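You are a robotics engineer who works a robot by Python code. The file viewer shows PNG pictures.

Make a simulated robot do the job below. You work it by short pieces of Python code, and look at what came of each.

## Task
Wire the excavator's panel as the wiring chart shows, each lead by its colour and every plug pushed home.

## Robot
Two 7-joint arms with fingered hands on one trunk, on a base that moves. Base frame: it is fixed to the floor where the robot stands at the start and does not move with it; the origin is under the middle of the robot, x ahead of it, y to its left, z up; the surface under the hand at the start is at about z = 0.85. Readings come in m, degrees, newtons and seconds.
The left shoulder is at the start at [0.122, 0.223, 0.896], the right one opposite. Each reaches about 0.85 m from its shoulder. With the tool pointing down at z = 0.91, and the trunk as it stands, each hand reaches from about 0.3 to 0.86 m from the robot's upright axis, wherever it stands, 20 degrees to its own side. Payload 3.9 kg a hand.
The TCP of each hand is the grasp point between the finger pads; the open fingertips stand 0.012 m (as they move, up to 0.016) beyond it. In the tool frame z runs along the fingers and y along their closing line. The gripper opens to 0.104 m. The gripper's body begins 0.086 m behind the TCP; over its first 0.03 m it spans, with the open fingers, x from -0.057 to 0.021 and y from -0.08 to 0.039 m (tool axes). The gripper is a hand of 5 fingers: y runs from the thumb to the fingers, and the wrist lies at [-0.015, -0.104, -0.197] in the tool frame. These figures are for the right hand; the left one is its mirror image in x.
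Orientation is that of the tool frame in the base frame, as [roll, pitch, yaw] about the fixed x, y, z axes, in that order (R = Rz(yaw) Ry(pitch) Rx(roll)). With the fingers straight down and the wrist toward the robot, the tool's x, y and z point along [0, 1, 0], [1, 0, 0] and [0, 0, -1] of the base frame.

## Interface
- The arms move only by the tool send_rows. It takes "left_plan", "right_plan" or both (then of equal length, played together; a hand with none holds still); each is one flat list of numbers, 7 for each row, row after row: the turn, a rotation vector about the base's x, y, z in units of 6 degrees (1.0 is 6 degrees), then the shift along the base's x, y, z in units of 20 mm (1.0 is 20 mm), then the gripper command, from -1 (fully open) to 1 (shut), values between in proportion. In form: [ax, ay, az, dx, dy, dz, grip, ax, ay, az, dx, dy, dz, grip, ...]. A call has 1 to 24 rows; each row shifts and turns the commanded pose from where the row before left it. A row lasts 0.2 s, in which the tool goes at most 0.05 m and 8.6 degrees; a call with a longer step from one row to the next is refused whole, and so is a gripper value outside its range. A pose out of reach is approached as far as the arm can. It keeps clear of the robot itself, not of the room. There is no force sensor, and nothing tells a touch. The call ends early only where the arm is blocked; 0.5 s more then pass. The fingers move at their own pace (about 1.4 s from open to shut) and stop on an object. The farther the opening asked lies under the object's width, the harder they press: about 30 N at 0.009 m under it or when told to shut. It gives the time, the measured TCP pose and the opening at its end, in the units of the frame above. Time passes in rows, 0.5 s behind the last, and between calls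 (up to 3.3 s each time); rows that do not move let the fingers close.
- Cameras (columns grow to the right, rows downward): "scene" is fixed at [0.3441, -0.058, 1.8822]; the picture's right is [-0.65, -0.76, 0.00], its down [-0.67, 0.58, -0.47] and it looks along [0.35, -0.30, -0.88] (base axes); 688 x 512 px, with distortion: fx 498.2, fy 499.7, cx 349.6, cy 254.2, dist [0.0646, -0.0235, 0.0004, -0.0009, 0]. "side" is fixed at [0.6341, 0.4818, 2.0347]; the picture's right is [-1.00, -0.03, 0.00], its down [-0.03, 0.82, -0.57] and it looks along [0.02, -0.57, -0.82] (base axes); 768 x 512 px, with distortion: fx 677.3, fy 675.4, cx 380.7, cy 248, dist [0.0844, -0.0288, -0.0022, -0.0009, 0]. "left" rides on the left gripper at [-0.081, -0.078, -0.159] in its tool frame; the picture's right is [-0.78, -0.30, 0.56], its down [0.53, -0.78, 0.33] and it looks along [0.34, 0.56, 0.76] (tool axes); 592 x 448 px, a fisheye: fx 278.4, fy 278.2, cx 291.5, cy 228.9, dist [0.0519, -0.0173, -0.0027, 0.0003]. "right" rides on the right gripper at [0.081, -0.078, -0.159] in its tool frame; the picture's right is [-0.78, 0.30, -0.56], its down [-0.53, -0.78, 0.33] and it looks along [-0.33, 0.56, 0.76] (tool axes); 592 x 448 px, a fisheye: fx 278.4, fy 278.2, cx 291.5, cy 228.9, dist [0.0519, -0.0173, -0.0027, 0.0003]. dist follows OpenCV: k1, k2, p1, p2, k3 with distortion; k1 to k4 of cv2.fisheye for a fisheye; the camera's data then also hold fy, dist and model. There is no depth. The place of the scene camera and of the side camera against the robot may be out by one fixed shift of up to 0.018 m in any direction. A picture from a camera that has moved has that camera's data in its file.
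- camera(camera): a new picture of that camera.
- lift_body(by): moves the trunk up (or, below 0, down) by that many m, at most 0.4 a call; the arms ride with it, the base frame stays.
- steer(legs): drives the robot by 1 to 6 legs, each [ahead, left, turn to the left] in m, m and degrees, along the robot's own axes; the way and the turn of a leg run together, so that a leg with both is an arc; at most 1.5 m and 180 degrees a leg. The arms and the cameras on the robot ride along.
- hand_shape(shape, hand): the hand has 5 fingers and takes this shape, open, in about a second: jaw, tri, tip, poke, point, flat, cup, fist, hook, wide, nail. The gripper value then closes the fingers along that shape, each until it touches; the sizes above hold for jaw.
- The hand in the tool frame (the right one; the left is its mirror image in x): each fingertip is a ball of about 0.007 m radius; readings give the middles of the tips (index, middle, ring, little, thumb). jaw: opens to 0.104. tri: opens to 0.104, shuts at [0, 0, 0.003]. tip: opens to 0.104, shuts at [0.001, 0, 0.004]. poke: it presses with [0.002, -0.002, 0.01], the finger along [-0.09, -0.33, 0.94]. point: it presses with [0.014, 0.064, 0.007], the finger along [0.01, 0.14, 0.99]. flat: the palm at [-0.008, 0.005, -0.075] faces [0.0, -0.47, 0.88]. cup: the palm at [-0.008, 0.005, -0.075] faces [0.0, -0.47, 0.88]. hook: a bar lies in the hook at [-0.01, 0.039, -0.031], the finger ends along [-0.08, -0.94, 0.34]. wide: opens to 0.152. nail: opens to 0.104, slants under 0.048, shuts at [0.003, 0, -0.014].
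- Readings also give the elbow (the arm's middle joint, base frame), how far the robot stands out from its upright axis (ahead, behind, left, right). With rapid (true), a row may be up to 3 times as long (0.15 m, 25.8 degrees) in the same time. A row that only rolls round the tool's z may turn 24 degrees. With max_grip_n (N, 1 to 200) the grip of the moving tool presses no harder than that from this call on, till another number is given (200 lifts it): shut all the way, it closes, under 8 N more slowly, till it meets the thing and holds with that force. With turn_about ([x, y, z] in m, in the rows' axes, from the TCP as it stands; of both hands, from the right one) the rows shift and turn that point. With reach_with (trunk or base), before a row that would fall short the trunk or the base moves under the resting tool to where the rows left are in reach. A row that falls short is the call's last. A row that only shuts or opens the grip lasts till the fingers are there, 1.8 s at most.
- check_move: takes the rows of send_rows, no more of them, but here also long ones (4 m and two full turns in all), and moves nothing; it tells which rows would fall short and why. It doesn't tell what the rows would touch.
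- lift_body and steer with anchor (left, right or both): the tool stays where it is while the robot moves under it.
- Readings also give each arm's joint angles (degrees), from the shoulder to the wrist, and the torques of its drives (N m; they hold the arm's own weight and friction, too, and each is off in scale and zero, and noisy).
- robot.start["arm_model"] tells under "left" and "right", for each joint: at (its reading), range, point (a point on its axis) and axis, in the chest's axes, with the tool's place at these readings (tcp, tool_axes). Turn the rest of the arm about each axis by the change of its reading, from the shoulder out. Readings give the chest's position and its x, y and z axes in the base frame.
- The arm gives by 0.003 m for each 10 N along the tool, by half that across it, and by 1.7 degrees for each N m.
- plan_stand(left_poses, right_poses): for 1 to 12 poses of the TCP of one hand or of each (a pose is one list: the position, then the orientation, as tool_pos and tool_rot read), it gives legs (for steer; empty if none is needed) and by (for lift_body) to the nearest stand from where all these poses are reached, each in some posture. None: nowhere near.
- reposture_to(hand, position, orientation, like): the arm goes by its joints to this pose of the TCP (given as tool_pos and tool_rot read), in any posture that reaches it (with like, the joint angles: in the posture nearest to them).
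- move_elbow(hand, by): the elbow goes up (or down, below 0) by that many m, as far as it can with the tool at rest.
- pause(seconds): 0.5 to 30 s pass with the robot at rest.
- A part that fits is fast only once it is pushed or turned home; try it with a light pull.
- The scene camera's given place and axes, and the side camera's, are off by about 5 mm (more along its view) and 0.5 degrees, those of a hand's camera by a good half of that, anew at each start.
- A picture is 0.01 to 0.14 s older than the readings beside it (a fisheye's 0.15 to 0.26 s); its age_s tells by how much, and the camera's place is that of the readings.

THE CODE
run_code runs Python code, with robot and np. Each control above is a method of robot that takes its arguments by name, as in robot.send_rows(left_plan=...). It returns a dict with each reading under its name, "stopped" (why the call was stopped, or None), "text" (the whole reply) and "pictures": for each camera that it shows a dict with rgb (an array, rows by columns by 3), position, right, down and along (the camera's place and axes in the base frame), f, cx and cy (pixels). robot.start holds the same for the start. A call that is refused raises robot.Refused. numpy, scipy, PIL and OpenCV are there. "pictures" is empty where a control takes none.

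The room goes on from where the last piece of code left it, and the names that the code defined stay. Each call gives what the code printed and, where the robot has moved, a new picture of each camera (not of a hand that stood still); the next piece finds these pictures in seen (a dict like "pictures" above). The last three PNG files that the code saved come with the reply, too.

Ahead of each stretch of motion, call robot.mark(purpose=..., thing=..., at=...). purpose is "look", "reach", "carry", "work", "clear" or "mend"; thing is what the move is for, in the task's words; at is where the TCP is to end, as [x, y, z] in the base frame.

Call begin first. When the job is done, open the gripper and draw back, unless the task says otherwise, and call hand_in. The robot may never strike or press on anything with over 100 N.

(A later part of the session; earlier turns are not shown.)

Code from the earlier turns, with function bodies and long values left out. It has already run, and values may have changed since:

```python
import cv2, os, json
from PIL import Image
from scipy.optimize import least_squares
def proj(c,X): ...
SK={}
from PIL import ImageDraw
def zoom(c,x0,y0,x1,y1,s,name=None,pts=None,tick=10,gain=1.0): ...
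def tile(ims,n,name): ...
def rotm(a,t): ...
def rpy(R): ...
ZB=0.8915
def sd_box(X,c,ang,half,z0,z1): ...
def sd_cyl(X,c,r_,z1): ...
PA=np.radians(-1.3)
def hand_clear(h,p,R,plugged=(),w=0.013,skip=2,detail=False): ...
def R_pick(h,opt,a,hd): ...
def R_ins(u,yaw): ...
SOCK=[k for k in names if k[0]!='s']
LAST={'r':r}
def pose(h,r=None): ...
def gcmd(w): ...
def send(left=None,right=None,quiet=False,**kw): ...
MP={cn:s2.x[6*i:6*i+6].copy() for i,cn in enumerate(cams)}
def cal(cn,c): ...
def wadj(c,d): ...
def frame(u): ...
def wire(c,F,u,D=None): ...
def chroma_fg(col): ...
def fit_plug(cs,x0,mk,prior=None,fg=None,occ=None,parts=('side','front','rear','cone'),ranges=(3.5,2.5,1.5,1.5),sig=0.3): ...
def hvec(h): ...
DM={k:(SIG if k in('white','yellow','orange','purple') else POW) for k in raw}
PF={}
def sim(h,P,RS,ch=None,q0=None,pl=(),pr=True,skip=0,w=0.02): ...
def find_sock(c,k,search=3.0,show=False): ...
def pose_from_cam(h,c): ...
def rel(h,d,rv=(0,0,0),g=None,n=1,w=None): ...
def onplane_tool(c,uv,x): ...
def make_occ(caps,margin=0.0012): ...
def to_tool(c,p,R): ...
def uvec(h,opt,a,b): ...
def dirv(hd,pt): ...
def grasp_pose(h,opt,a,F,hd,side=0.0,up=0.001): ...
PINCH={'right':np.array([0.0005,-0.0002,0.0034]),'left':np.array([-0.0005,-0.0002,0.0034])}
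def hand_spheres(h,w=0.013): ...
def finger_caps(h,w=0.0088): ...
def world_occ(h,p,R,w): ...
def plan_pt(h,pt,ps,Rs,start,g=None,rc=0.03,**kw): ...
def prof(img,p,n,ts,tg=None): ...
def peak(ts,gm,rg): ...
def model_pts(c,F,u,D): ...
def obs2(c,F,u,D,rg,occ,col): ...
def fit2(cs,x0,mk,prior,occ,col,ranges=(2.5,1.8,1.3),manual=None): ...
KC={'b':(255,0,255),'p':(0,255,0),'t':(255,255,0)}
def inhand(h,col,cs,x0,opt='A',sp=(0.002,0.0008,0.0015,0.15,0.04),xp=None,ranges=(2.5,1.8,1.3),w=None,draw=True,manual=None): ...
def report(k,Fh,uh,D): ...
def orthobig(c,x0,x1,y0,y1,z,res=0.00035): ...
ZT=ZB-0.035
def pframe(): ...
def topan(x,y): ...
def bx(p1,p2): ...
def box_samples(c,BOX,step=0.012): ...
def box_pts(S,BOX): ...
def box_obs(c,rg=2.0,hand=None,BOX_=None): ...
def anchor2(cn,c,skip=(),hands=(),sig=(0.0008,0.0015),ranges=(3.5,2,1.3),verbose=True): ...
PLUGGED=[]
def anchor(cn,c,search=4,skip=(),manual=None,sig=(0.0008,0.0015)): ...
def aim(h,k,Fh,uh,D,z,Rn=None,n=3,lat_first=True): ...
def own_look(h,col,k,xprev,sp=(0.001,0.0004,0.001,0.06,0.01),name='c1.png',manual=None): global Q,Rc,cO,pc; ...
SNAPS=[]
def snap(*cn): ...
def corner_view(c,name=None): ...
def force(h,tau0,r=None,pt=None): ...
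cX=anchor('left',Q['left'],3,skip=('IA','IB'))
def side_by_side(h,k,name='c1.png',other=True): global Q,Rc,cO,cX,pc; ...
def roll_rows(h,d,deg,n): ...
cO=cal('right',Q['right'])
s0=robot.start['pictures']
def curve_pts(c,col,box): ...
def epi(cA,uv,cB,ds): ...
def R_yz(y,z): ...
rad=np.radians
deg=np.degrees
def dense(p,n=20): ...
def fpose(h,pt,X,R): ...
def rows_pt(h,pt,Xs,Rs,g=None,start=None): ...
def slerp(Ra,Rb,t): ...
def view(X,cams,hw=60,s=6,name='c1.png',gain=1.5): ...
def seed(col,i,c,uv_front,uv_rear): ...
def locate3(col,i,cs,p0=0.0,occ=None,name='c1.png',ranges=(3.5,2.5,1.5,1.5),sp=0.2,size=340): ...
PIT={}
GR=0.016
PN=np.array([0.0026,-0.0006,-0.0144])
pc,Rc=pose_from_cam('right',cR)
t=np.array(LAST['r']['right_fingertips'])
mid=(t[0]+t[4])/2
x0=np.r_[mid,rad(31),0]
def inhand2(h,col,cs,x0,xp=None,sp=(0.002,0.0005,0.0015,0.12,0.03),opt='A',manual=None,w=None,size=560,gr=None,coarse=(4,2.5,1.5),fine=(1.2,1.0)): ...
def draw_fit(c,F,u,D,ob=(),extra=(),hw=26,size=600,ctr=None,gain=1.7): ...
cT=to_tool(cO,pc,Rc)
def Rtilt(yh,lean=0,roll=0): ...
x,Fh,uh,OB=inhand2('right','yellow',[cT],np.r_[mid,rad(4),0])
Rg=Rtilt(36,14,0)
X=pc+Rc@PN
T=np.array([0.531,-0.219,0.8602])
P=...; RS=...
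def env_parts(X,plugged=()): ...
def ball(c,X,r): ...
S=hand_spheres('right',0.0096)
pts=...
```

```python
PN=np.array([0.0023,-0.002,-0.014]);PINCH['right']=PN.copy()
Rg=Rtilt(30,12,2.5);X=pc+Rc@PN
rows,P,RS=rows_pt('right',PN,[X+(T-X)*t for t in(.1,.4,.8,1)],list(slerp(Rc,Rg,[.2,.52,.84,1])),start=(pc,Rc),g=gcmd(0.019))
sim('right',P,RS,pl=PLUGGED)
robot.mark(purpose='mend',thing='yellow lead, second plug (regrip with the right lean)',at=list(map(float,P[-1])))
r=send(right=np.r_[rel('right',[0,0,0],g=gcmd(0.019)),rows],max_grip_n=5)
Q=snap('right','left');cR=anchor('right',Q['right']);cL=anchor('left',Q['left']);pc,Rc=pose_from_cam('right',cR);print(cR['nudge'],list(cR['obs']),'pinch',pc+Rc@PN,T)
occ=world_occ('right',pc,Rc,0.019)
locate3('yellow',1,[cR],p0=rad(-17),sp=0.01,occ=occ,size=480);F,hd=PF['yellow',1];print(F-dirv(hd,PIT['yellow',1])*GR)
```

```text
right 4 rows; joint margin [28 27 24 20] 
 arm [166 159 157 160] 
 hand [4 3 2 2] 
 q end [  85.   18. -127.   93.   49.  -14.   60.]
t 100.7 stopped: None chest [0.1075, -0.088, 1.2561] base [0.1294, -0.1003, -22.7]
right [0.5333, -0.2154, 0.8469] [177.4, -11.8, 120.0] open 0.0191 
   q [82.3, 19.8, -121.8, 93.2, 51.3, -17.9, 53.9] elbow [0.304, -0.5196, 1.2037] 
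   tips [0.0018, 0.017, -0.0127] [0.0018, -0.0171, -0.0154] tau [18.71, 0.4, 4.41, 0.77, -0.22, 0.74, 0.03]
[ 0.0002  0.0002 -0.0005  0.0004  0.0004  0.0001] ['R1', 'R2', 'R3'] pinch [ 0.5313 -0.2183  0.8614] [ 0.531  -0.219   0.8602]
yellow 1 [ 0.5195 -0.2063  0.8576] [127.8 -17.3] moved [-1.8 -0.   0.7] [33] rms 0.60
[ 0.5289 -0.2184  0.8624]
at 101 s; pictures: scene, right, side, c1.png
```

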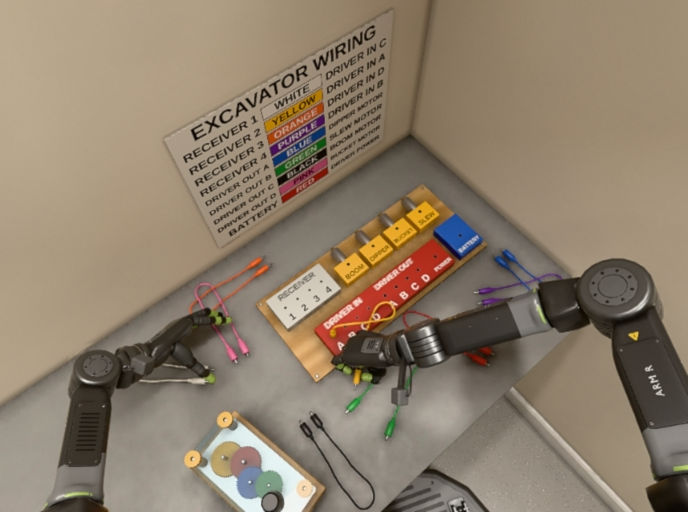

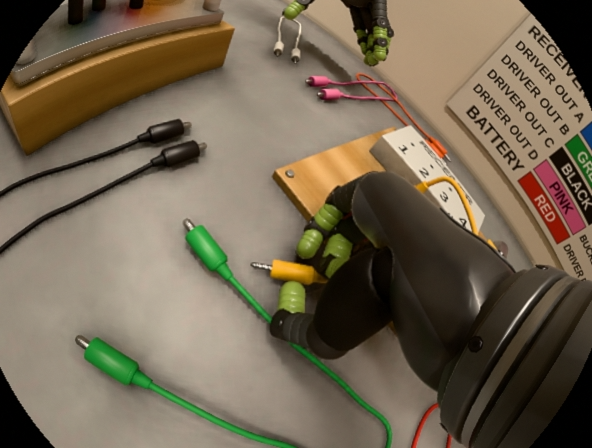

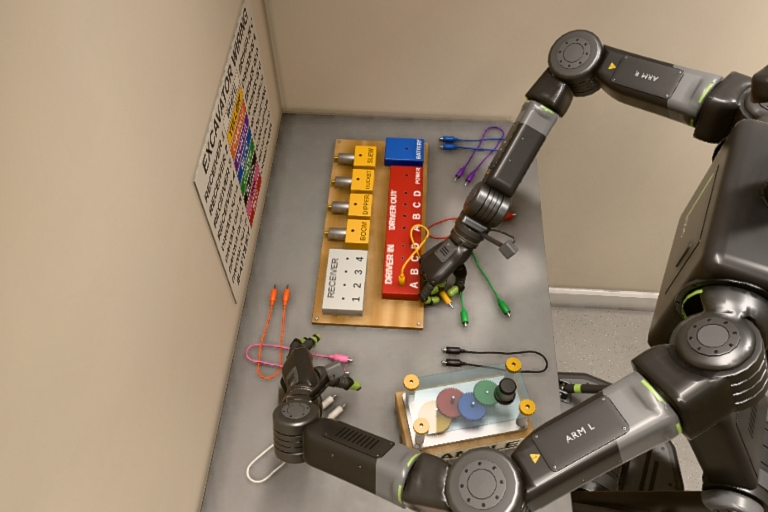

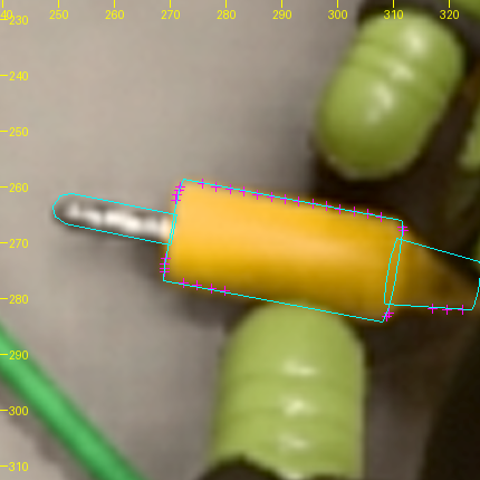

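```python
def hover(h,k,x,psi,tau,gap,D,opt='A',gr=None):
    u=uvec(h,opt,x[3],x[4]);tip=x[:3]+u*((gr or GR)+D['Lp']);R=R_ins(uvec(h,opt,x[3]+rad(tau),x[4]),psi)
    return SK[k]+[0,0,gap]-R@tip,R
Rg=Rtilt(34,12,2);X=pc+Rc@PN;T=np.array([0.5298,-0.2186,0.8610])
rows0,P0,RS0=rows_pt('right',PN,[T],[Rg],start=(pc,Rc),g=1)
xg=np.r_[0.0025,-0.003,-0.0135,rad(29),0]
ph,Rh=hover('right','R2',xg,45,10,0.010,DM['yellow']);Hh=ph+Rh@PN;print(Hh,hand_clear('right',ph,Rh,PLUGGED,0.012,2,True))
lift=[T+[0,0,z] for z in(0.005,0.013,0.024)]
rows1,P1,RS1=rows_pt('right',PN,lift,[Rg]*3,start=(P0[-1],Rg),g=1)
rows2,P2,RS2=plan_pt('right',PN,[T+[0.005,0.005,0.085],[0.62,-0.195,0.99],Hh+[-0.015,0.003,0.045],Hh],[slerp(Rg,Rh,.15),slerp(Rg,Rh,.6),slerp(Rg,Rh,.95),Rh],(P1[-1],Rg),g=1,v=0.03,w=7,e0=1.0,e1=3)
sim('right',list(P1)+list(P2),list(RS1)+list(RS2),pl=PLUGGED,w=0.012)
robot.mark(purpose='reach',thing='yellow lead, second plug',at=list(map(float,P0[-1])))
r=send(right=np.r_[rows0,rel('right',[0,0,0],g=1,n=2)],max_grip_n=5)
if r['right_opening']>0.004:
    robot.mark(purpose='carry',thing='yellow lead, second plug to RECEIVER 2',at=list(map(float,ph)))
    r=send(right=np.r_[rows1,rows2],max_grip_n=7)
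```

```text
[ 0.7358 -0.2256  0.9261] {}
right 17 rows; joint margin [15 15 16 19 23 24 27 26 26 25 24 21 18 15 14 13 13] 
 arm [170 169 167 161 157 163 174 192 210 228 245 250 238 214 191 176 171] 
 hand [ 4  8 17 26 44 56 56 55 57 58 58 57 65 70 50 37 33] 
 q end [  88.  -10. -131.   62.   24.  -37.   48.]
t 101.9 stopped: None chest [0.1074, -0.0881, 1.2561] base [0.1294, -0.1003, -22.7]
right [0.5321, -0.2169, 0.847] [177.9, -11.9, 123.8] open 0.0077 
   q [86.9, 16.7, -128.6, 91.7, 59.1, -11.3, 49.1] elbow [0.3182, -0.5039, 1.2287] 
   tips [0.0038, 0.0094, -0.0122] [0.0029, -0.0144, -0.0149] tau [18.98, -0.14, 4.26, -1.02, 0.03, 0.97, -0.07]
t 106.0 stopped: None chest [0.1088, -0.0876, 1.2568] base [0.1294, -0.1003, -22.7]
right [0.7455, -0.2317, 0.9187] [179.6, 51.2, 134.7] open 0.0061 
   q [75.7, -3.3, -108.7, 62.6, 15.2, -43.3, 27.6] elbow [0.3581, -0.3949, 1.1729] 
   tips [0.0038, 0.0094, -0.0122] [0.0027, -0.0128, -0.0145] tau [20.94, -1.14, 3.78, -0.07, -1.03, -0.15, 0.04]
at 106 s; pictures: scene, right, side
```

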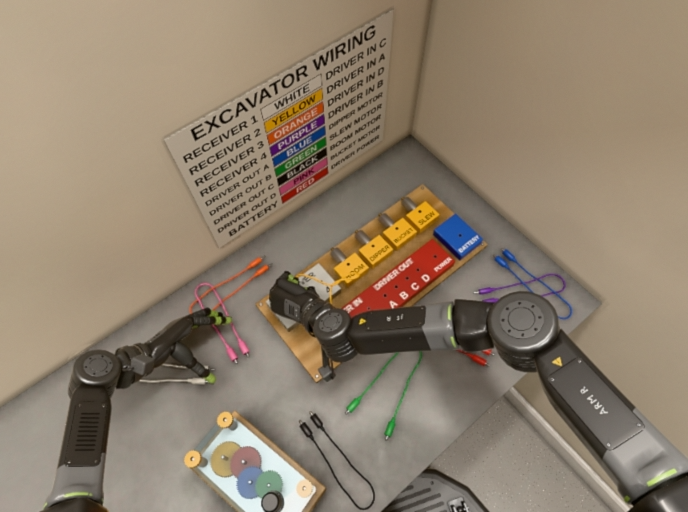

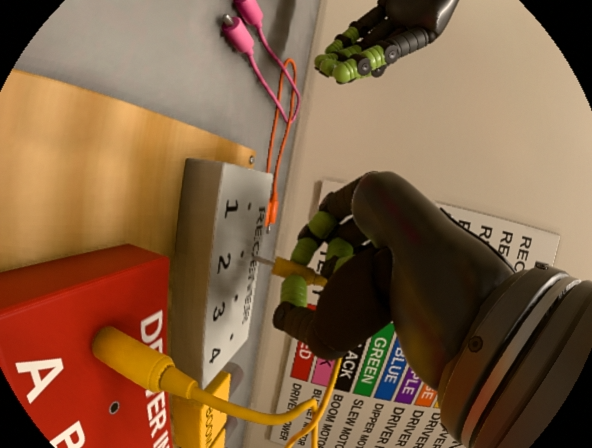

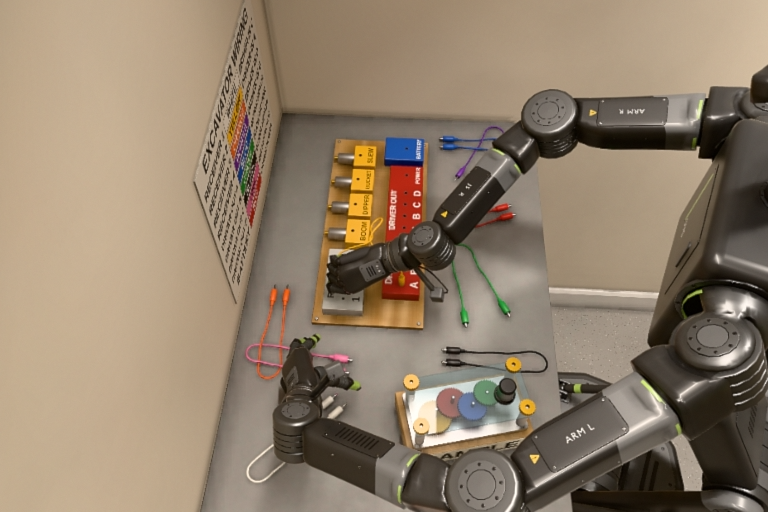

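```python
XP=np.r_[0.0025,-0.003,-0.0135,rad(27),0];SP=(0.002,0.0008,0.0009,0.15,0.04)
def measure(h,col,k,x0,other=True,manual=None,sockuv=None,name='c1.png',xp=None,sp=None,skip=(),opt='A',**kw):
    global Q,cO,cX,pc,Rc
    o='left' if h=='right' else 'right';Q=snap(h,o) if other else snap(h);D=DM[col]
    cO=anchor(h,Q[h],4,skip=skip,manual=sockuv);pc,Rc=pose_from_cam(h,cO);cs=[to_tool(cO,pc,Rc)]
    print('sockets',{k_:np.round(v-proj(cO,SK[k_])[0],1).tolist() for k_,v in cO['obs'].items()},'nudge',np.round(cO['nudge']*1000,1))
    if other: cX=anchor(o,Q[o],3,skip=skip);cs.append(to_tool(cX,pc,Rc))
    xp=XP*([-1,1,1,1,1] if h=='left' else 1) if xp is None else xp;sp=sp or SP
    x,F,u,OB=inhand2(h,col,cs[:1],x0,xp,sp,opt,manual={0:manual[0]} if manual and 0 in manual else None,**kw);report(k,F,u,D)
    if other: x,F,u,OB=inhand2(h,col,cs,x,xp,sp,opt,manual=manual,coarse=None,fine=(2,1.3,1.0));report(k,F,u,D)
    s_=Rc.T@(SK[k]-pc)
    tile([draw_fit(c,F,u,D,ob,[s_],hw=28,ctr=F+u*0.004,gain=2.2) for c,ob in zip(cs,OB)],2,name);return x,F,u
x,Fh,uh=measure('right','yellow','R2',XP)
```

```text
sockets {'R1': [0.0, 0.0], 'R4': [-0.0, -0.1], 'IB': [0.0, 0.0]} nudge [-0.1  0.2  0.1 -0.2 -0.8 -0.6]
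pinch [  1.57  -3.3  -13.78] a,b [26.   0.9] tip [28.52 -2.85 -0.61] [35] rms 0.41
tip-socket mm [-1.68  0.    9.17] axis [-0.143  0.17  -0.975]
pinch [  1.31  -3.18 -13.64] a,b [26.3  1. ] tip [28.19 -2.63 -0.34] [36, 13] rms 0.54
tip-socket mm [-1.23 -0.14  9.26] axis [-0.138  0.169 -0.976]
at 110 s; pictures: c1.png
```

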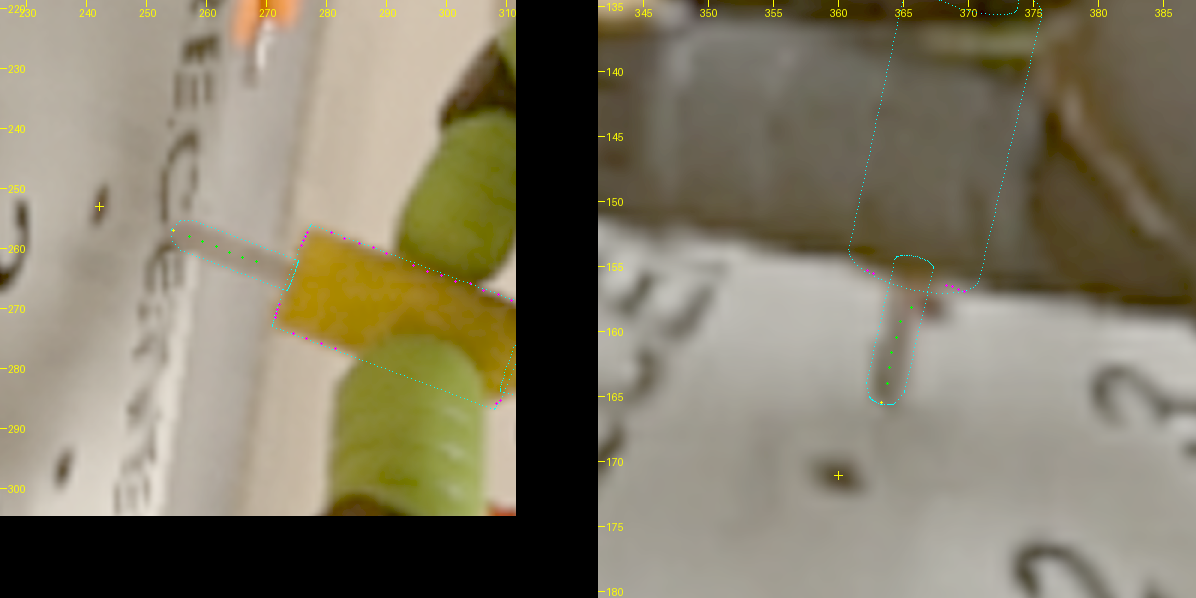

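```python
def upright(h,u,keep=0.0):
    """hand orientation that stands the plug upright, but for `keep` degrees of its present tilt"""
    w=Rc@u;ax=np.cross(w,[0,0,-1.]);s=np.linalg.norm(ax);ang=np.arcsin(s)
    return rotm(ax/s,max(0,ang-rad(keep)))@Rc
def tip_rows(h,k,F,u,D,zs,Rn,fr=None,off=(0,0),g=None):
    tipT=F+u*D['Lp'];t0=pc+Rc@tipT;n=len(zs);fr=np.array(fr if fr is not None else np.minimum(1,np.arange(1,n+1)/max(1,n-2)))
    Xs=[np.r_[t0[:2]+(SK[k][:2]+np.array(off)-t0[:2])*f,ZB+z] for f,z in zip(fr,zs)]
    return rows_pt(h,tipT,Xs,list(slerp(Rc,Rn,fr)),g=g,start=(pc,Rc))
D=DM['yellow'];Rn=upright('right',uh,5)
rows,P,RS=tip_rows('right','R2',Fh,uh,D,[0.006,0.003,0.000,-0.003],Rn)
print(hand_clear('right',P[-1],RS[-1],PLUGGED,0.012,2,True),hand_clear('right',P[-1]-[0,0,0.011],upright('right',uh,0),PLUGGED,0.012,2,True))
TAU0=np.array(LAST['r']['right_joint torques'])
robot.mark(purpose='work',thing='yellow lead, second plug into RECEIVER 2',at=list(map(float,P[-1])))
r=send(right=rows);print(force('right',TAU0))
x,Fh,uh=measure('right','yellow','R2',x,xp=x,sp=(0.001,0.0005,0.0006,0.08,0.02),skip=('R2',))
```

```text
{'blocks': (21.5, 2)} {'table': (20.7, 32), 'board': (17.7, 32), 'blocks': (8.4, 2), 'plugs': (17.2, 30)}
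t 110.7 stopped: None chest [0.1078, -0.0886, 1.2562] base [0.1294, -0.1003, -22.7]
right [0.7439, -0.2318, 0.91] [-178.7, 58.8, 136.0] open 0.0062 
   q [69.3, -3.9, -103.9, 61.6, 2.1, -47.8, 25.2] elbow [0.353, -0.3892, 1.1353] 
   tips [0.0041, 0.0095, -0.014] [0.0027, -0.0128, -0.0145] tau [20.26, -2.07, 3.57, 0.86, -1.14, -0.21, 0.09]
(array([ 3.9, -0.6, -1.5]), array([-0.24, -0.16, -0.14, -0.04, -0.25, -0.06,  0.03]))
sockets {'IB': [-0.0, -0.0]} nudge [ 0.1 -0.2  0.9 -0.3 -0.1  0. ]
pinch [  1.19  -3.4  -13.68] a,b [27.9  1.6] tip [27.69 -2.54  0.35] [37] rms 0.53
tip-socket mm [ 1.94 -1.28 -0.2 ] axis [-0.029  0.054 -0.998]
pinch [  1.29  -3.38 -13.6 ] a,b [27.4  1.8] tip [27.91 -2.43  0.19] [37, 1] rms 0.54
tip-socket mm [ 1.84 -1.03 -0.31] axis [-0.033  0.063 -0.998]
at 111 s; pictures: scene, right, side, c1.png
```

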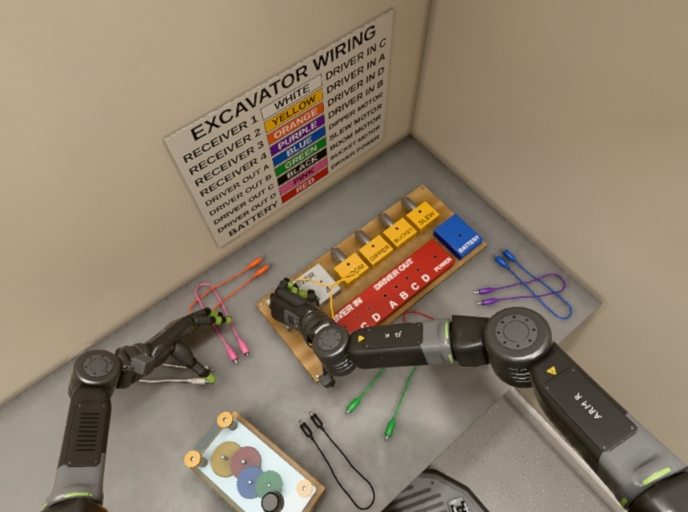

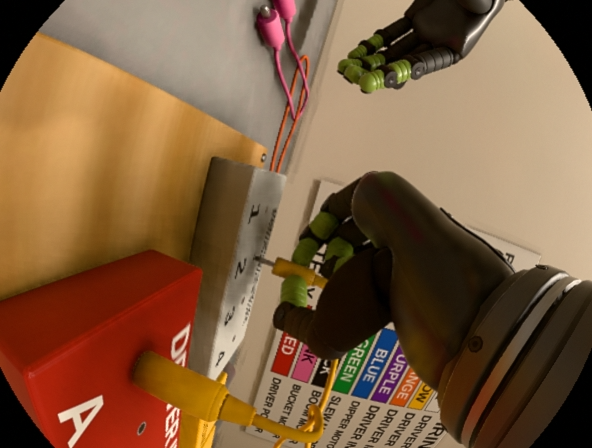

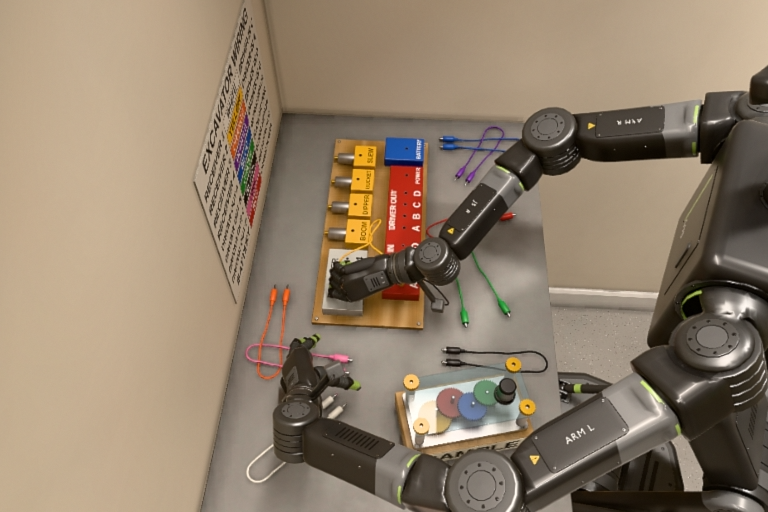

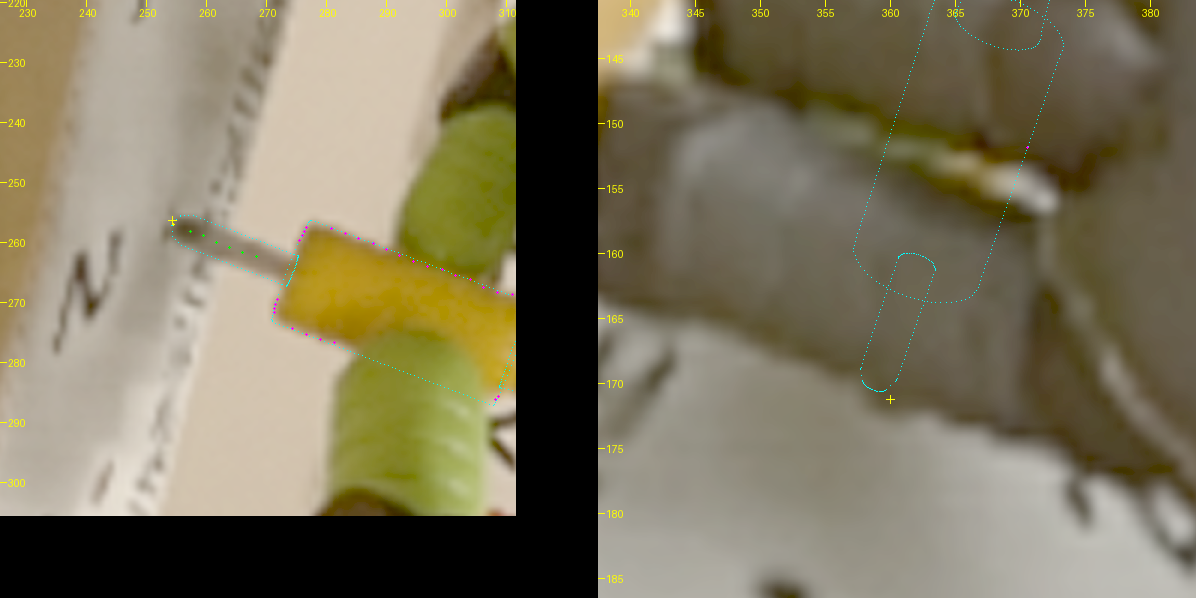

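```python
print(P[-1],pc,pose('right')[0],rpy(RS[-1]),rpy(Rc))
a=zoom(cO,222,200,292,345,7,gain=2.2,pts=list(proj(cO,[SK[k] for k in('R1','R2','R3','R4')])))
b=zoom(cO,240,243,276,273,20,gain=2.4)
tile([a,b],2,'c1.png')
for k in('R1','R3','R4'): find_sock(cO,k,3,show=True)
```

```text
[ 0.7442 -0.2313  0.907 ] [ 0.7455 -0.232   0.9097] [ 0.7439 -0.2318  0.91  ] [-178.9314   58.7112  135.8233] [-178.8222   58.7306  135.9312]
R1 [-1.29  2.62] [124.37  43.74   2.57] 3.8 False
R3 [-0.95  0.23] [194.94  95.24   1.63] 10.6 False
R4 [-0.58  0.47] [214.05  99.36   1.26] 7.4 True
at 111 s; pictures: c1.png
```

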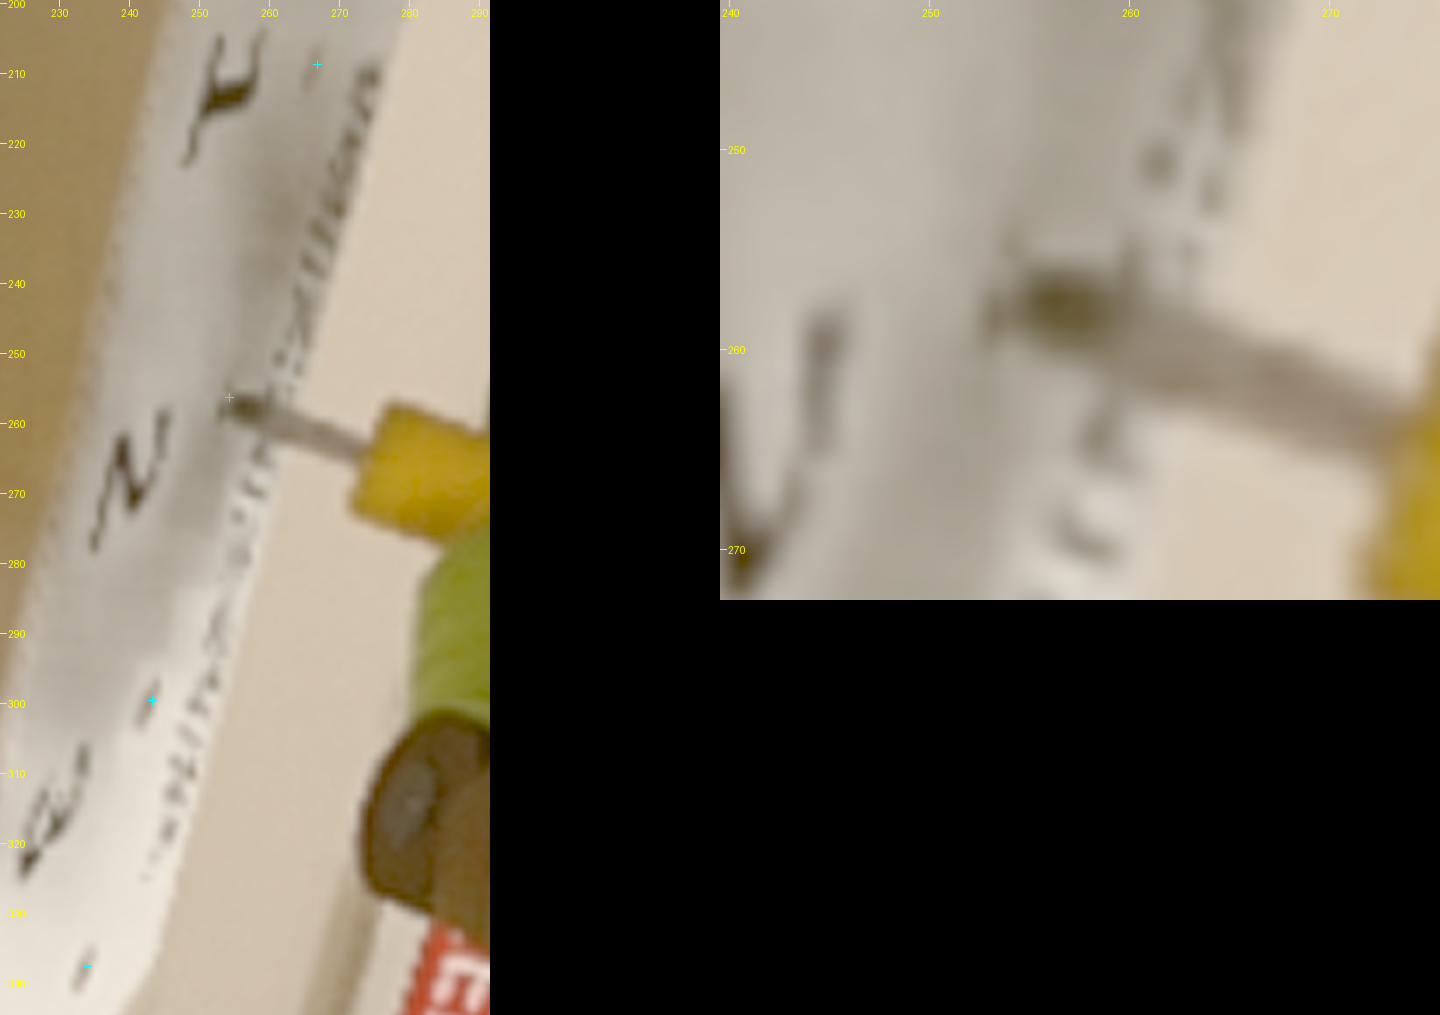

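```python
from scipy.ndimage import map_coordinates,gaussian_filter
EX=np.array([np.cos(PA),np.sin(PA),0]);EY=np.array([-np.sin(PA),np.cos(PA),0])
PATCH={}
for k in SOCK:
    PATCH['s'+k]=(SK[k].copy(),0.006,0.006)
    if k[0] in'IO' and k!='OO': PATCH['l'+k]=(SK[k]-EX*0.0225,0.0105,0.012)
    if k[0]=='R': PATCH['l'+k]=(SK[k]-EX*0.0255,0.0115,0.011);PATCH['t'+k]=(SK[k]+EX*0.024,0.011,0.014)
    if k[0] in'IO': PATCH['t'+k]=(SK[k]+EX*0.0225,0.0105,0.015)
    if k in('BOOM','DIP','BUC','SLEW','PW','BAT'):
        for j,s_ in enumerate((-1,1)): PATCH['l%d'%j+k]=(SK[k]-EX*{'PW':0.0235,'BAT':0.028}.get(k,0.024)+EY*s_*0.0135,0.009,0.0125)
RES=0.0003
def lum(c):
    if '_l' not in c: c['_l']=np.log(c['rgb'].astype(np.float32).mean(2)+25)
    return c['_l']
def pgrid(n,m=0.003):
    X,a,b=PATCH[n];i=np.arange(-round((a+m)/RES),round((a+m)/RES)+1)*RES;j=np.arange(-round((b+m)/RES),round((b+m)/RES)+1)*RES
    return X+i[:,None,None]*EX+j[None,:,None]*EY
def inview(c,X):
    uv=proj(c,X);H,W=c['rgb'].shape[:2];d=X-c['position'];ca=d@c['along']/np.linalg.norm(d,axis=-1)
    return (uv[:,0]>3)&(uv[:,0]<W-4)&(uv[:,1]>3)&(uv[:,1]<H-4)&(ca>0.55)
def pjac(c,X): uv=proj(c,X)[0];return (proj(c,[X+EX*1e-3,X+EY*1e-3])-uv).T
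def patch_of(c,n):
    G=pgrid(n)
    if not inview(c,G[[0,0,-1,-1],[0,-1,0,-1]]).all(): return None
    uv=proj(c,G.reshape(-1,3));return map_coordinates(lum(c),[uv[:,1],uv[:,0]],order=3,prefilter=True).reshape(G.shape[:2]) if False else cv2.remap(lum(c),uv[:,0].reshape(G.shape[:2]).astype(np.float32),uv[:,1].reshape(G.shape[:2]).astype(np.float32),cv2.INTER_CUBIC)
def ncc_plane(a,b,xy=None):
    a=a.ravel().astype(float);b=b.ravel().astype(float);A=np.c_[np.ones(len(a)),xy];a=a-A@np.linalg.lstsq(A,a,rcond=None)[0];b=b-A@np.linalg.lstsq(A,b,rcond=None)[0]
    return a@b/np.sqrt((a@a)*(b@b)+1e-12)
BASE={n:patch_of(cal('side',s0['side']),n) for n in PATCH};TPL={n:(BASE[n],np.linalg.svd(pjac(cal('side',s0['side']),PATCH[n][0]))[1][1]) for n in PATCH}
def upgrade(c):
    up=[]
    for n in PATCH:
        rs=np.linalg.svd(pjac(c,PATCH[n][0]))[1][1]
        if rs<TPL[n][1]*1.1: continue
        p=patch_of(c,n)
        if p is None: continue
        xy=np.indices(p.shape).reshape(2,-1).T;m=(slice(7,-7),slice(7,-7));xy=np.indices(p[m].shape).reshape(2,-1).T
        if ncc_plane(gaussian_filter(p,3.5)[m],gaussian_filter(BASE[n],1.5)[m],xy)>0.88: TPL[n]=(p,rs);up.append(n)
    return up
old=PLUGGED[:];GOOD=[]
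for q,r_ in SNAPS:
    for cn in('right','left'):
        if cn in q:
            c=anchor(cn,q[cn])
            if len(c['obs'])>=7: u_=upgrade(c);GOOD.append(c);print(r_['t'],cn,len(c['obs']),len(u_),end=' | ')
print();print({n:round(TPL[n][1],2) for n in PATCH})
ims=[Image.fromarray(np.clip((TPL[n][0][::-1,::-1]-TPL[n][0].mean())*150+128,0,255).astype(np.uint8)).convert('RGB').resize((100,90)) for n in PATCH];tile(ims,14,'c1.png')
```

```text
52.8 left 14 7 | 57.4 left 14 0 | 57.9 left 14 0 | 59.0 left 14 0 | 60.5 left 13 0 | 67.5 left 15 0 | 67.5 left 15 0 | 71.3 right 11 16 | 71.3 left 15 0 | 71.3 right 11 0 | 73.6 right 9 3 | 73.6 left 12 0 | 75.3 right 9 4 | 75.3 left 15 0 | 75.3 right 9 0 | 75.3 left 15 0 | 78.1 right 10 3 | 78.1 left 14 0 | 82.2 right 12 9 | 82.2 left 14 0 | 87.0 right 10 7 | 87.0 right 9 0 | 87.0 left 15 0 | 91.0 left 14 0 | 92.1 left 15 0 | 93.5 left 14 0 | 95.5 left 14 0 | 95.5 left 14 0 | 100.7 left 15 0 | 
{'sR1': np.float64(0.64), 'lR1': np.float64(0.75), 'tR1': np.float64(0.56), 'sR2': np.float64(0.58), 'lR2': np.float64(0.65), 'tR2': np.float64(0.54), 'sR3': np.float64(0.56), 'lR3': np.float64(0.63), 'tR3': np.float64(0.5), 'sR4': np.float64(0.53), 'lR4': np.float64(0.59), 'tR4': np.float64(0.48), 'sIA': np.float64(0.42), 'lIA': np.float64(1.31), 'tIA': np.float64(0.61), 'sIB': np.float64(0.78), 'lIB': np.float64(1.32), 'tIB': np.float64(0.92), 'sIC': np.float64(0.77), 'lIC': np.float64(1.15), 'tIC': np.float64(0.77), 'sID': np.float64(0.39), 'lID': np.float64(0.57), 'tID': np.float64(0.74), 'sOA': np.float64(0.55), 'lOA': np.float64(0.73), 'tOA': np.float64(0.5), 'sOB': np.float64(0.55), 'lOB': np.float64(0.5), 'tOB': np.float64(0.37), 'sOC': np.float64(0.46), 'lOC': np.float64(0.47), 'tOC': np.float64(0.45), 'sOD': np.float64(0.35), 'lOD':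 np.float64(0.41), 'tOD': np.float64(0.43), 'sPW': np.float64(0.34), 'l0PW': np.float64(0.33), 'l1PW': np.float64(0.34), 'sBAT': np.float64(0.32), 'l0BAT': np.float64(0.32), 'l1BAT': np.float64(0.32), 'sBOOM': np.float64(0.46), 'l0BOOM': np.float64(0.49), 'l1BOOM': np.float64(0.53), 'sDIP': np.float64(0.42), 'l0DIP': np.float64(0.36), 'l1DIP': np.float64(0.43), 'sBUC': np.float64(0.34), 'l0BUC': np.float64(0.34), 'l1BUC': np.float64(0.34), 'sSLEW': np.float64(0.32), 'l0SLEW': np.float64(0.32), 'l1SLEW': np.float64(0.33)}
at 111 s; pictures: c1.png
```

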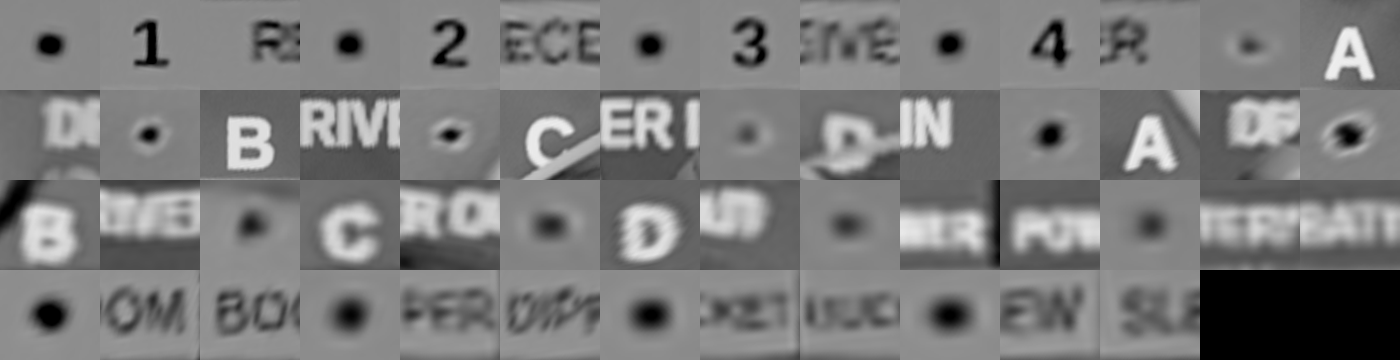

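```python
def upgrade(c,thr=0.93):
    up=[]
    for n in PATCH:
        rs=np.linalg.svd(pjac(c,PATCH[n][0]))[1][1]
        if rs<TPL[n][1]*1.1: continue
        p=patch_of(c,n)
        if p is None: continue
        m=(slice(6,-6),slice(6,-6));xy=np.indices(p[m].shape).reshape(2,-1).T
        if ncc_plane(gaussian_filter(p,3.5)[m],gaussian_filter(BASE[n],1.5)[m],xy)>(thr if n[0]!='s' else 0.88): TPL[n]=(p,rs);up.append(n)
    return up
c0=cal('side',s0['side']);TPL={n:(BASE[n],np.linalg.svd(pjac(c0,PATCH[n][0]))[1][1]) for n in PATCH}
for c in GOOD: upgrade(c)
def match(c,n,search=3.0,thr=0.8):
    X,a,b=PATCH[n];G=pgrid(n);d=X-c['position']
    if -d[2]/np.linalg.norm(d)<0.09 or not inview(c,G[[10,10,-11,-11],[10,-11,10,-11]]).all(): return None
    J=pjac(c,X);T,rs=TPL[n];C=np.linalg.inv(J.T@J)*0.6**2-np.eye(2)*(0.55/rs)**2;w,V=np.linalg.eigh(C);C=V@np.diag(np.maximum(w,0.02))@V.T/(RES*1000)**2
    r_=int(min(25,np.ceil(3*np.sqrt(np.linalg.eigvalsh(C)[1]))));g=np.mgrid[-r_:r_+1,-r_:r_+1].transpose(1,2,0);K=np.exp(-0.5*np.einsum('...i,ij,...j',g,np.linalg.inv(C),g));K/=K.sum()
    Tb=np.log(cv2.filter2D(np.exp(T).astype(np.float32),-1,K.astype(np.float32),borderType=cv2.BORDER_REPLICATE))
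    m=(slice(9,-9,2),slice(9,-9,2));t=Tb[m].ravel().astype(float);uv=proj(c,G[m].reshape(-1,3));xy=np.indices(Tb[m].shape).reshape(2,-1).T
    A=np.c_[np.ones(len(t)),xy];Qa=np.linalg.qr(A)[0];t-=Qa@(Qa.T@t);tn=np.linalg.norm(t)
    if tn/np.sqrt(len(t))<0.02: return None
    t/=tn;L=lum(c)
    def sc(ds_):
        U=(uv[None]+ds_[:,None]).astype(np.float32);v=cv2.remap(L,np.ascontiguousarray(U[...,0]),np.ascontiguousarray(U[...,1]),cv2.INTER_CUBIC).astype(float);v-=(v@Qa)@Qa.T;nv=np.linalg.norm(v,axis=1);return v@t/(nv+1e-9),nv
    g=np.mgrid[-search:search+.01:0.5,-search:search+.01:0.5].reshape(2,-1).T;s_,_=sc(g);d0=g[s_.argmax()]
    if s_.max()<thr-0.12 or np.abs(d0).max()>=search: return None
    for st in(0.25,0.15):
        g=np.mgrid[-2:3,-2:3].reshape(2,-1).T*st;s_,nv=sc(g+d0);B=np.c_[np.ones(25),g,g**2,g[:,0]*g[:,1]];k_=np.linalg.lstsq(B,s_,rcond=None)[0];H=-np.array([[2*k_[3],k_[5]],[k_[5],2*k_[4]]])
        if np.linalg.eigvalsh(H)[0]<=0.005: return None
        d0=d0+np.clip(np.linalg.solve(H,k_[1:3]),-.5,.5)
    if s_.max()<thr or nv[12]<0.3*tn: return None
    Cv=np.linalg.inv(H)*(1-s_.max()+0.01)*0.05+np.eye(2)*0.08**2+J@J.T*(0.06/rs)**2
    return proj(c,X)[0]+d0,np.linalg.cholesky(np.linalg.inv(Cv)).T,s_.max()
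def anchor3(cn,c,search=3.5,skip=(),sig=(0.0012,0.003),pr=False,c0=None,**kw):
    c=dict(c0) if c0 is not None else cal(cn,c)
    if cn in('scene','side'): return c
    c_in=c;d=np.zeros(6);obs={}
    for it,sr in enumerate((search,1.5)):
        c=wadj(c_in,d);c['_l']=lum(c_in);obs={}
        for n in PATCH:
            if n[0]=='s' and(n[1:] in PLUGGED or n[1:] in skip): continue
            o=match(c,n,sr)
            if o: obs[n]=o
        if not obs: break
        P_=[PATCH[n][0] for n in obs];U=np.array([o[0] for o in obs.values()]);W=np.array([o[1] for o in obs.values()])
        f=lambda d:np.r_[np.einsum('nij,nj->ni',W,proj(wadj(c_in,d),P_)-U).ravel(),d/np.r_[[sig[0]]*3,[sig[1]]*3]]
        s=least_squares(f,d,x_scale=0.001,loss='soft_l1');s=least_squares(f,s.x,x_scale=0.001,loss='cauchy',f_scale=2);d=s.x
    c=wadj(c_in,d);c['nudge']=d;c['obs']={n:o[0] for n,o in obs.items()};c['sd']=np.sqrt(np.diag(np.linalg.inv(s.jac.T@s.jac))) if obs else np.ones(6)
    if pr: print(cn,'nudge',np.round(d*1000,1),'sd',np.round(c['sd']*1000,1),' '.join('%s(%.1f,%.1f)'%(n,*(o[0]-proj(c,PATCH[n][0])[0])) for n,o in obs.items()))
    return c
import time;t_=time.time()
for q,r_ in SNAPS[-2:]:
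    c=anchor3('right',q['right'],pr=True,skip=('R2',));p_,R_=pose_from_cam('right',c);xx,F_,u_,_=inhand2('right','yellow',[to_tool(c,p_,R_)],x,np.r_[0.0013,-0.0032,-0.01364,rad(26.3),rad(1)],(0.001,0.0003,0.0003,0.08,0.015));print(p_,np.round((p_+R_@(F_+u_*D['Lp'])-SK['R2'])*1000,2))
print(time.time()-t_)
```

```text
right nudge [-0.1  0.1 -0.3 -1.6 -2.4 -0.6] sd [0.2 0.3 0.2 1.  1.1 1.4] sR1(0.1,-0.1) lR1(0.0,0.0) lR2(-0.1,0.0) sR3(-0.0,-0.0) lR3(-0.0,0.1) tR3(-0.0,-0.2) sR4(0.1,0.1) lR4(-0.0,0.0) tR4(-0.0,-0.0) sIB(0.1,-0.1)
pinch [  1.31  -3.21 -13.68] a,b [26.8  1.1] tip [28.1  -2.62 -0.18] [37] rms 0.47
[ 0.745  -0.2339  0.9171] [-0.93 -0.37  9.21]
right nudge [-0.4  0.3  1.2  0.9 -1.7  1.3] sd [0.3 0.3 0.2 0.8 1.1 1.8] sR1(0.0,0.2) lR1(-0.1,-0.1) tR1(0.0,0.1) lR2(-0.0,-0.1) sR3(0.0,-0.0) lR3(-0.0,0.0) sR4(-0.0,0.2) lR4(0.1,-0.2) tR4(-0.1,0.1) tIA(0.1,0.4)
pinch [  1.17  -3.36 -13.62] a,b [27.6  1.5] tip [27.75 -2.6   0.27] [37] rms 0.54
[ 0.745  -0.2313  0.9102] [ 1.44 -0.47  0.28]
3.2111833095550537
at 111 s; pictures: none, as the robot has not moved
```

```python
def measure(h,col,k,x0,other=False,manual=None,name='c1.png',xp=None,sp=None,skip=(),opt='A',pr=False,**kw):
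    global Q,cO,cX,pc,Rc
    o='left' if h=='right' else 'right';Q=snap(h,o) if other else snap(h);D=DM[col]
    cO=anchor3(h,Q[h],skip=skip,pr=pr);pc,Rc=pose_from_cam(h,cO);cs=[to_tool(cO,pc,Rc)]
    print(len(cO['obs']),'marks; nudge',np.round(cO['nudge']*1000,1),'sd',np.round(cO['sd'][:3]*1000,1))
    if other: cX=anchor3(o,Q[o],2.5,skip=skip);cs.append(to_tool(cX,pc,Rc))
    xp=XP*([-1,1,1,1,1] if h=='left' else 1) if xp is None else xp;sp=sp or SP
    x,F,u,OB=inhand2(h,col,cs[:1],x0,xp,sp,opt,manual={0:manual[0]} if manual and 0 in manual else None,**kw);report(k,F,u,D)
    if other: x,F,u,OB=inhand2(h,col,cs,x,xp,sp,opt,manual=manual,coarse=None,fine=(2,1.3,1.0));report(k,F,u,D)
    s_=Rc.T@(SK[k]-pc)
    if name: tile([draw_fit(c,F,u,D,ob,[s_],hw=28,ctr=F+u*0.002,gain=2.2,size=520) for c,ob in zip(cs,OB)],2,name)
    return x,F,u
SP2=(0.001,0.0003,0.0004,0.08,0.015)
rows=np.r_[rel('right',[-0.0003,0.0001,0.0036]),rel('right',[-0.0012,0.0004,0.0004]),rel('right',[0,0,-0.0045],n=2)]
robot.mark(purpose='work',thing='yellow lead, second plug into RECEIVER 2',at=list(map(float,pc+[-0.0015,0.0005,-0.003])))
r=send(right=rows);print(force('right',TAU0))
x,Fh,uh=measure('right','yellow','R2',xx,xp=xx,sp=SP2,skip=('R2',))
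```

```text
t 111.8 stopped: None chest [0.1074, -0.0875, 1.2544] base [0.1294, -0.1003, -22.7]
right [0.7439, -0.2303, 0.9096] [-178.7, 58.8, 136.1] open 0.0062 
   q [65.1, -3.1, -96.6, 62.1, -1.1, -48.2, 18.9] elbow [0.3421, -0.3875, 1.1176] 
   tips [0.0041, 0.0095, -0.014] [0.0027, -0.0128, -0.0145] tau [18.53, -2.37, 3.73, 1.61, -1.1, 0.06, 0.04]
(array([ 5.2, -1.7, -1. ]), array([-1.15,  0.28,  0.39,  0.14, -0.42,  0.05, -0.06]))
8 marks; nudge [-1.   0.  -1.4 -0.7 -0.4 -0.4] sd [0.3 0.3 0.2]
pinch [  0.66  -3.27 -13.71] a,b [33.   3.8] tip [25.76 -1.3   2.61] [35] rms 0.79
tip-socket mm [ 2.77 -1.23 -1.67] axis [ 0.062  0.017 -0.998]
at 112 s; pictures: scene, side, c1.png
```

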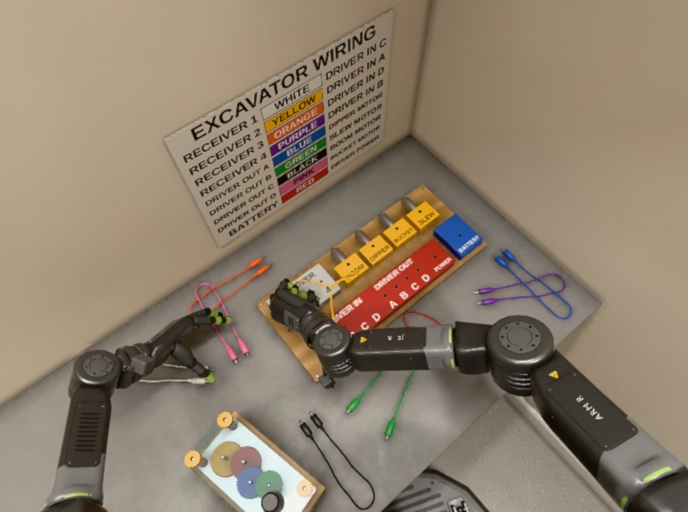

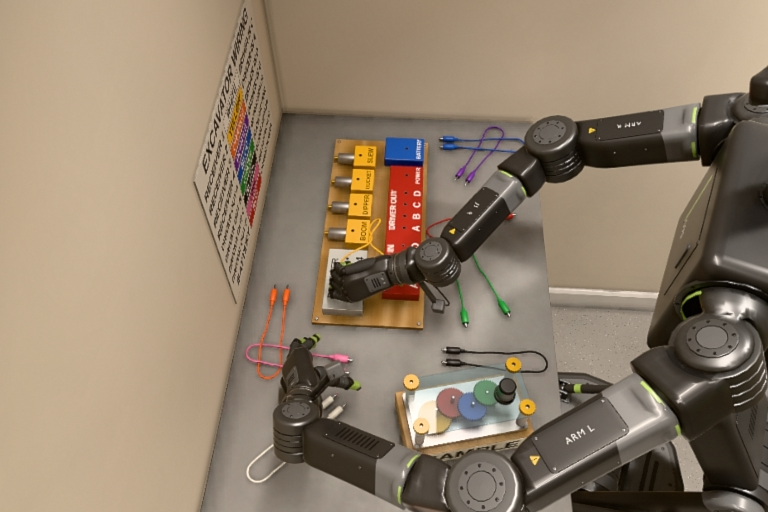

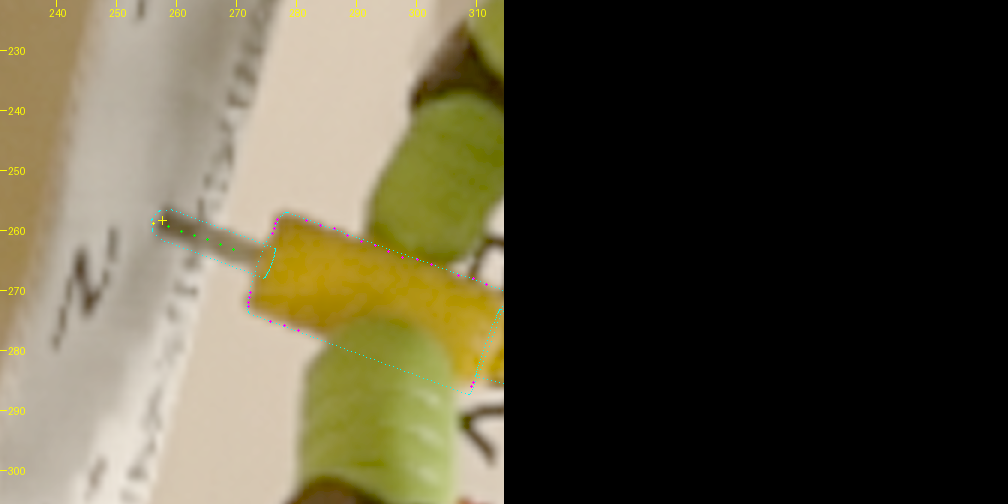

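```python
def gapfit(h,col,k,x0,name='c1.png',other=False,opt='A'):
    """plug standing in socket k: fit only the body; gives the gap under its shoulder"""
    global Q,cO,pc,Rc
    Q=snap(h);D=DM[col];cO=anchor3(h,Q[h],skip=(k,));pc,Rc=pose_from_cam(h,cO)
    occ=world_occ(h,pc,Rc,2*D['R']);mk=lambda x:(SK[k]+[x[0],x[1],x[2]],np.array([x[3],x[4],-1.])/np.sqrt(1+x[3]**2+x[4]**2),D)
    best=None
    for g0 in np.atleast_1d(x0):
        x,OB,s=fit_plug([cO],np.r_[0,0,g0,0,0],mk,prior=lambda x:np.array([x[0]/0.0005,x[1]/0.0005,(x[2]-g0)/0.01,x[3]/0.04,x[4]/0.04]),fg=chroma_fg(col),occ=occ,ranges=(3,2,1.3))
        print('gap %.1f mm'%(x[2]*1000),'off',np.round(x[:2]*1000,1),'tilt',np.round(deg(x[3:]),1),len(OB[0]),'rms %.2f'%np.sqrt(np.mean(s.fun**2)),len(cO['obs']),'marks; pinch height %.1f'%((pc+Rc@PINCH[h])[2]*1000-ZB*1000))
    F,u,_=mk(x);im=draw_fit(cO,F,u,D,[],[SK[k]],hw=28,ctr=SK[k]+[0,0,0.012],gain=2.2,size=520);m=np.round(proj(cO,SK[k])[0]).astype(int)
    tile([im,zoom(cO,m[0]-16,m[1]-16,m[0]+16,m[1]+16,16,gain=2.2)],2,name);return x
TAU0=np.array(LAST['r']['right_joint torques'])
rows=np.r_[rel('right',[-0.0004,0.0007,-0.0025]),rel('right',[0,0,-0.0175],n=4)]
robot.mark(purpose='work',thing='yellow lead, second plug: push home in RECEIVER 2',at=list(map(float,pc+[0,0,-0.013])))
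r=send(right=rows,max_grip_n=22);print(force('right',TAU0))
g=gapfit('right','yellow','R2',0.001)
```

```text
t 113.3 stopped: None chest [0.1052, -0.0881, 1.2554] base [0.1294, -0.1003, -22.8]
right [0.7428, -0.2274, 0.895] [-179.5, 59.2, 135.4] open 0.0057 
   q [61.1, -4.2, -92.7, 58.7, -5.5, -46.0, 17.1] elbow [0.3359, -0.38, 1.0992] 
   tips [0.0041, 0.0095, -0.014] [-0.0015, -0.0117, -0.0158] tau [8.37, -1.38, 1.03, 0.75, 2.21, 0.49, 0.42]
(array([ 1.5, -2.2, 15.4]), array([-0.31,  0.12,  1.49, -0.01,  0.94,  0.02,  0.02]))
gap 1.5 mm off [-0.  -0.1] tilt [-0.3 -1.2] 7 rms 0.33 7 marks; pinch height 14.9
at 113 s; pictures: scene, right, side, c1.png
```

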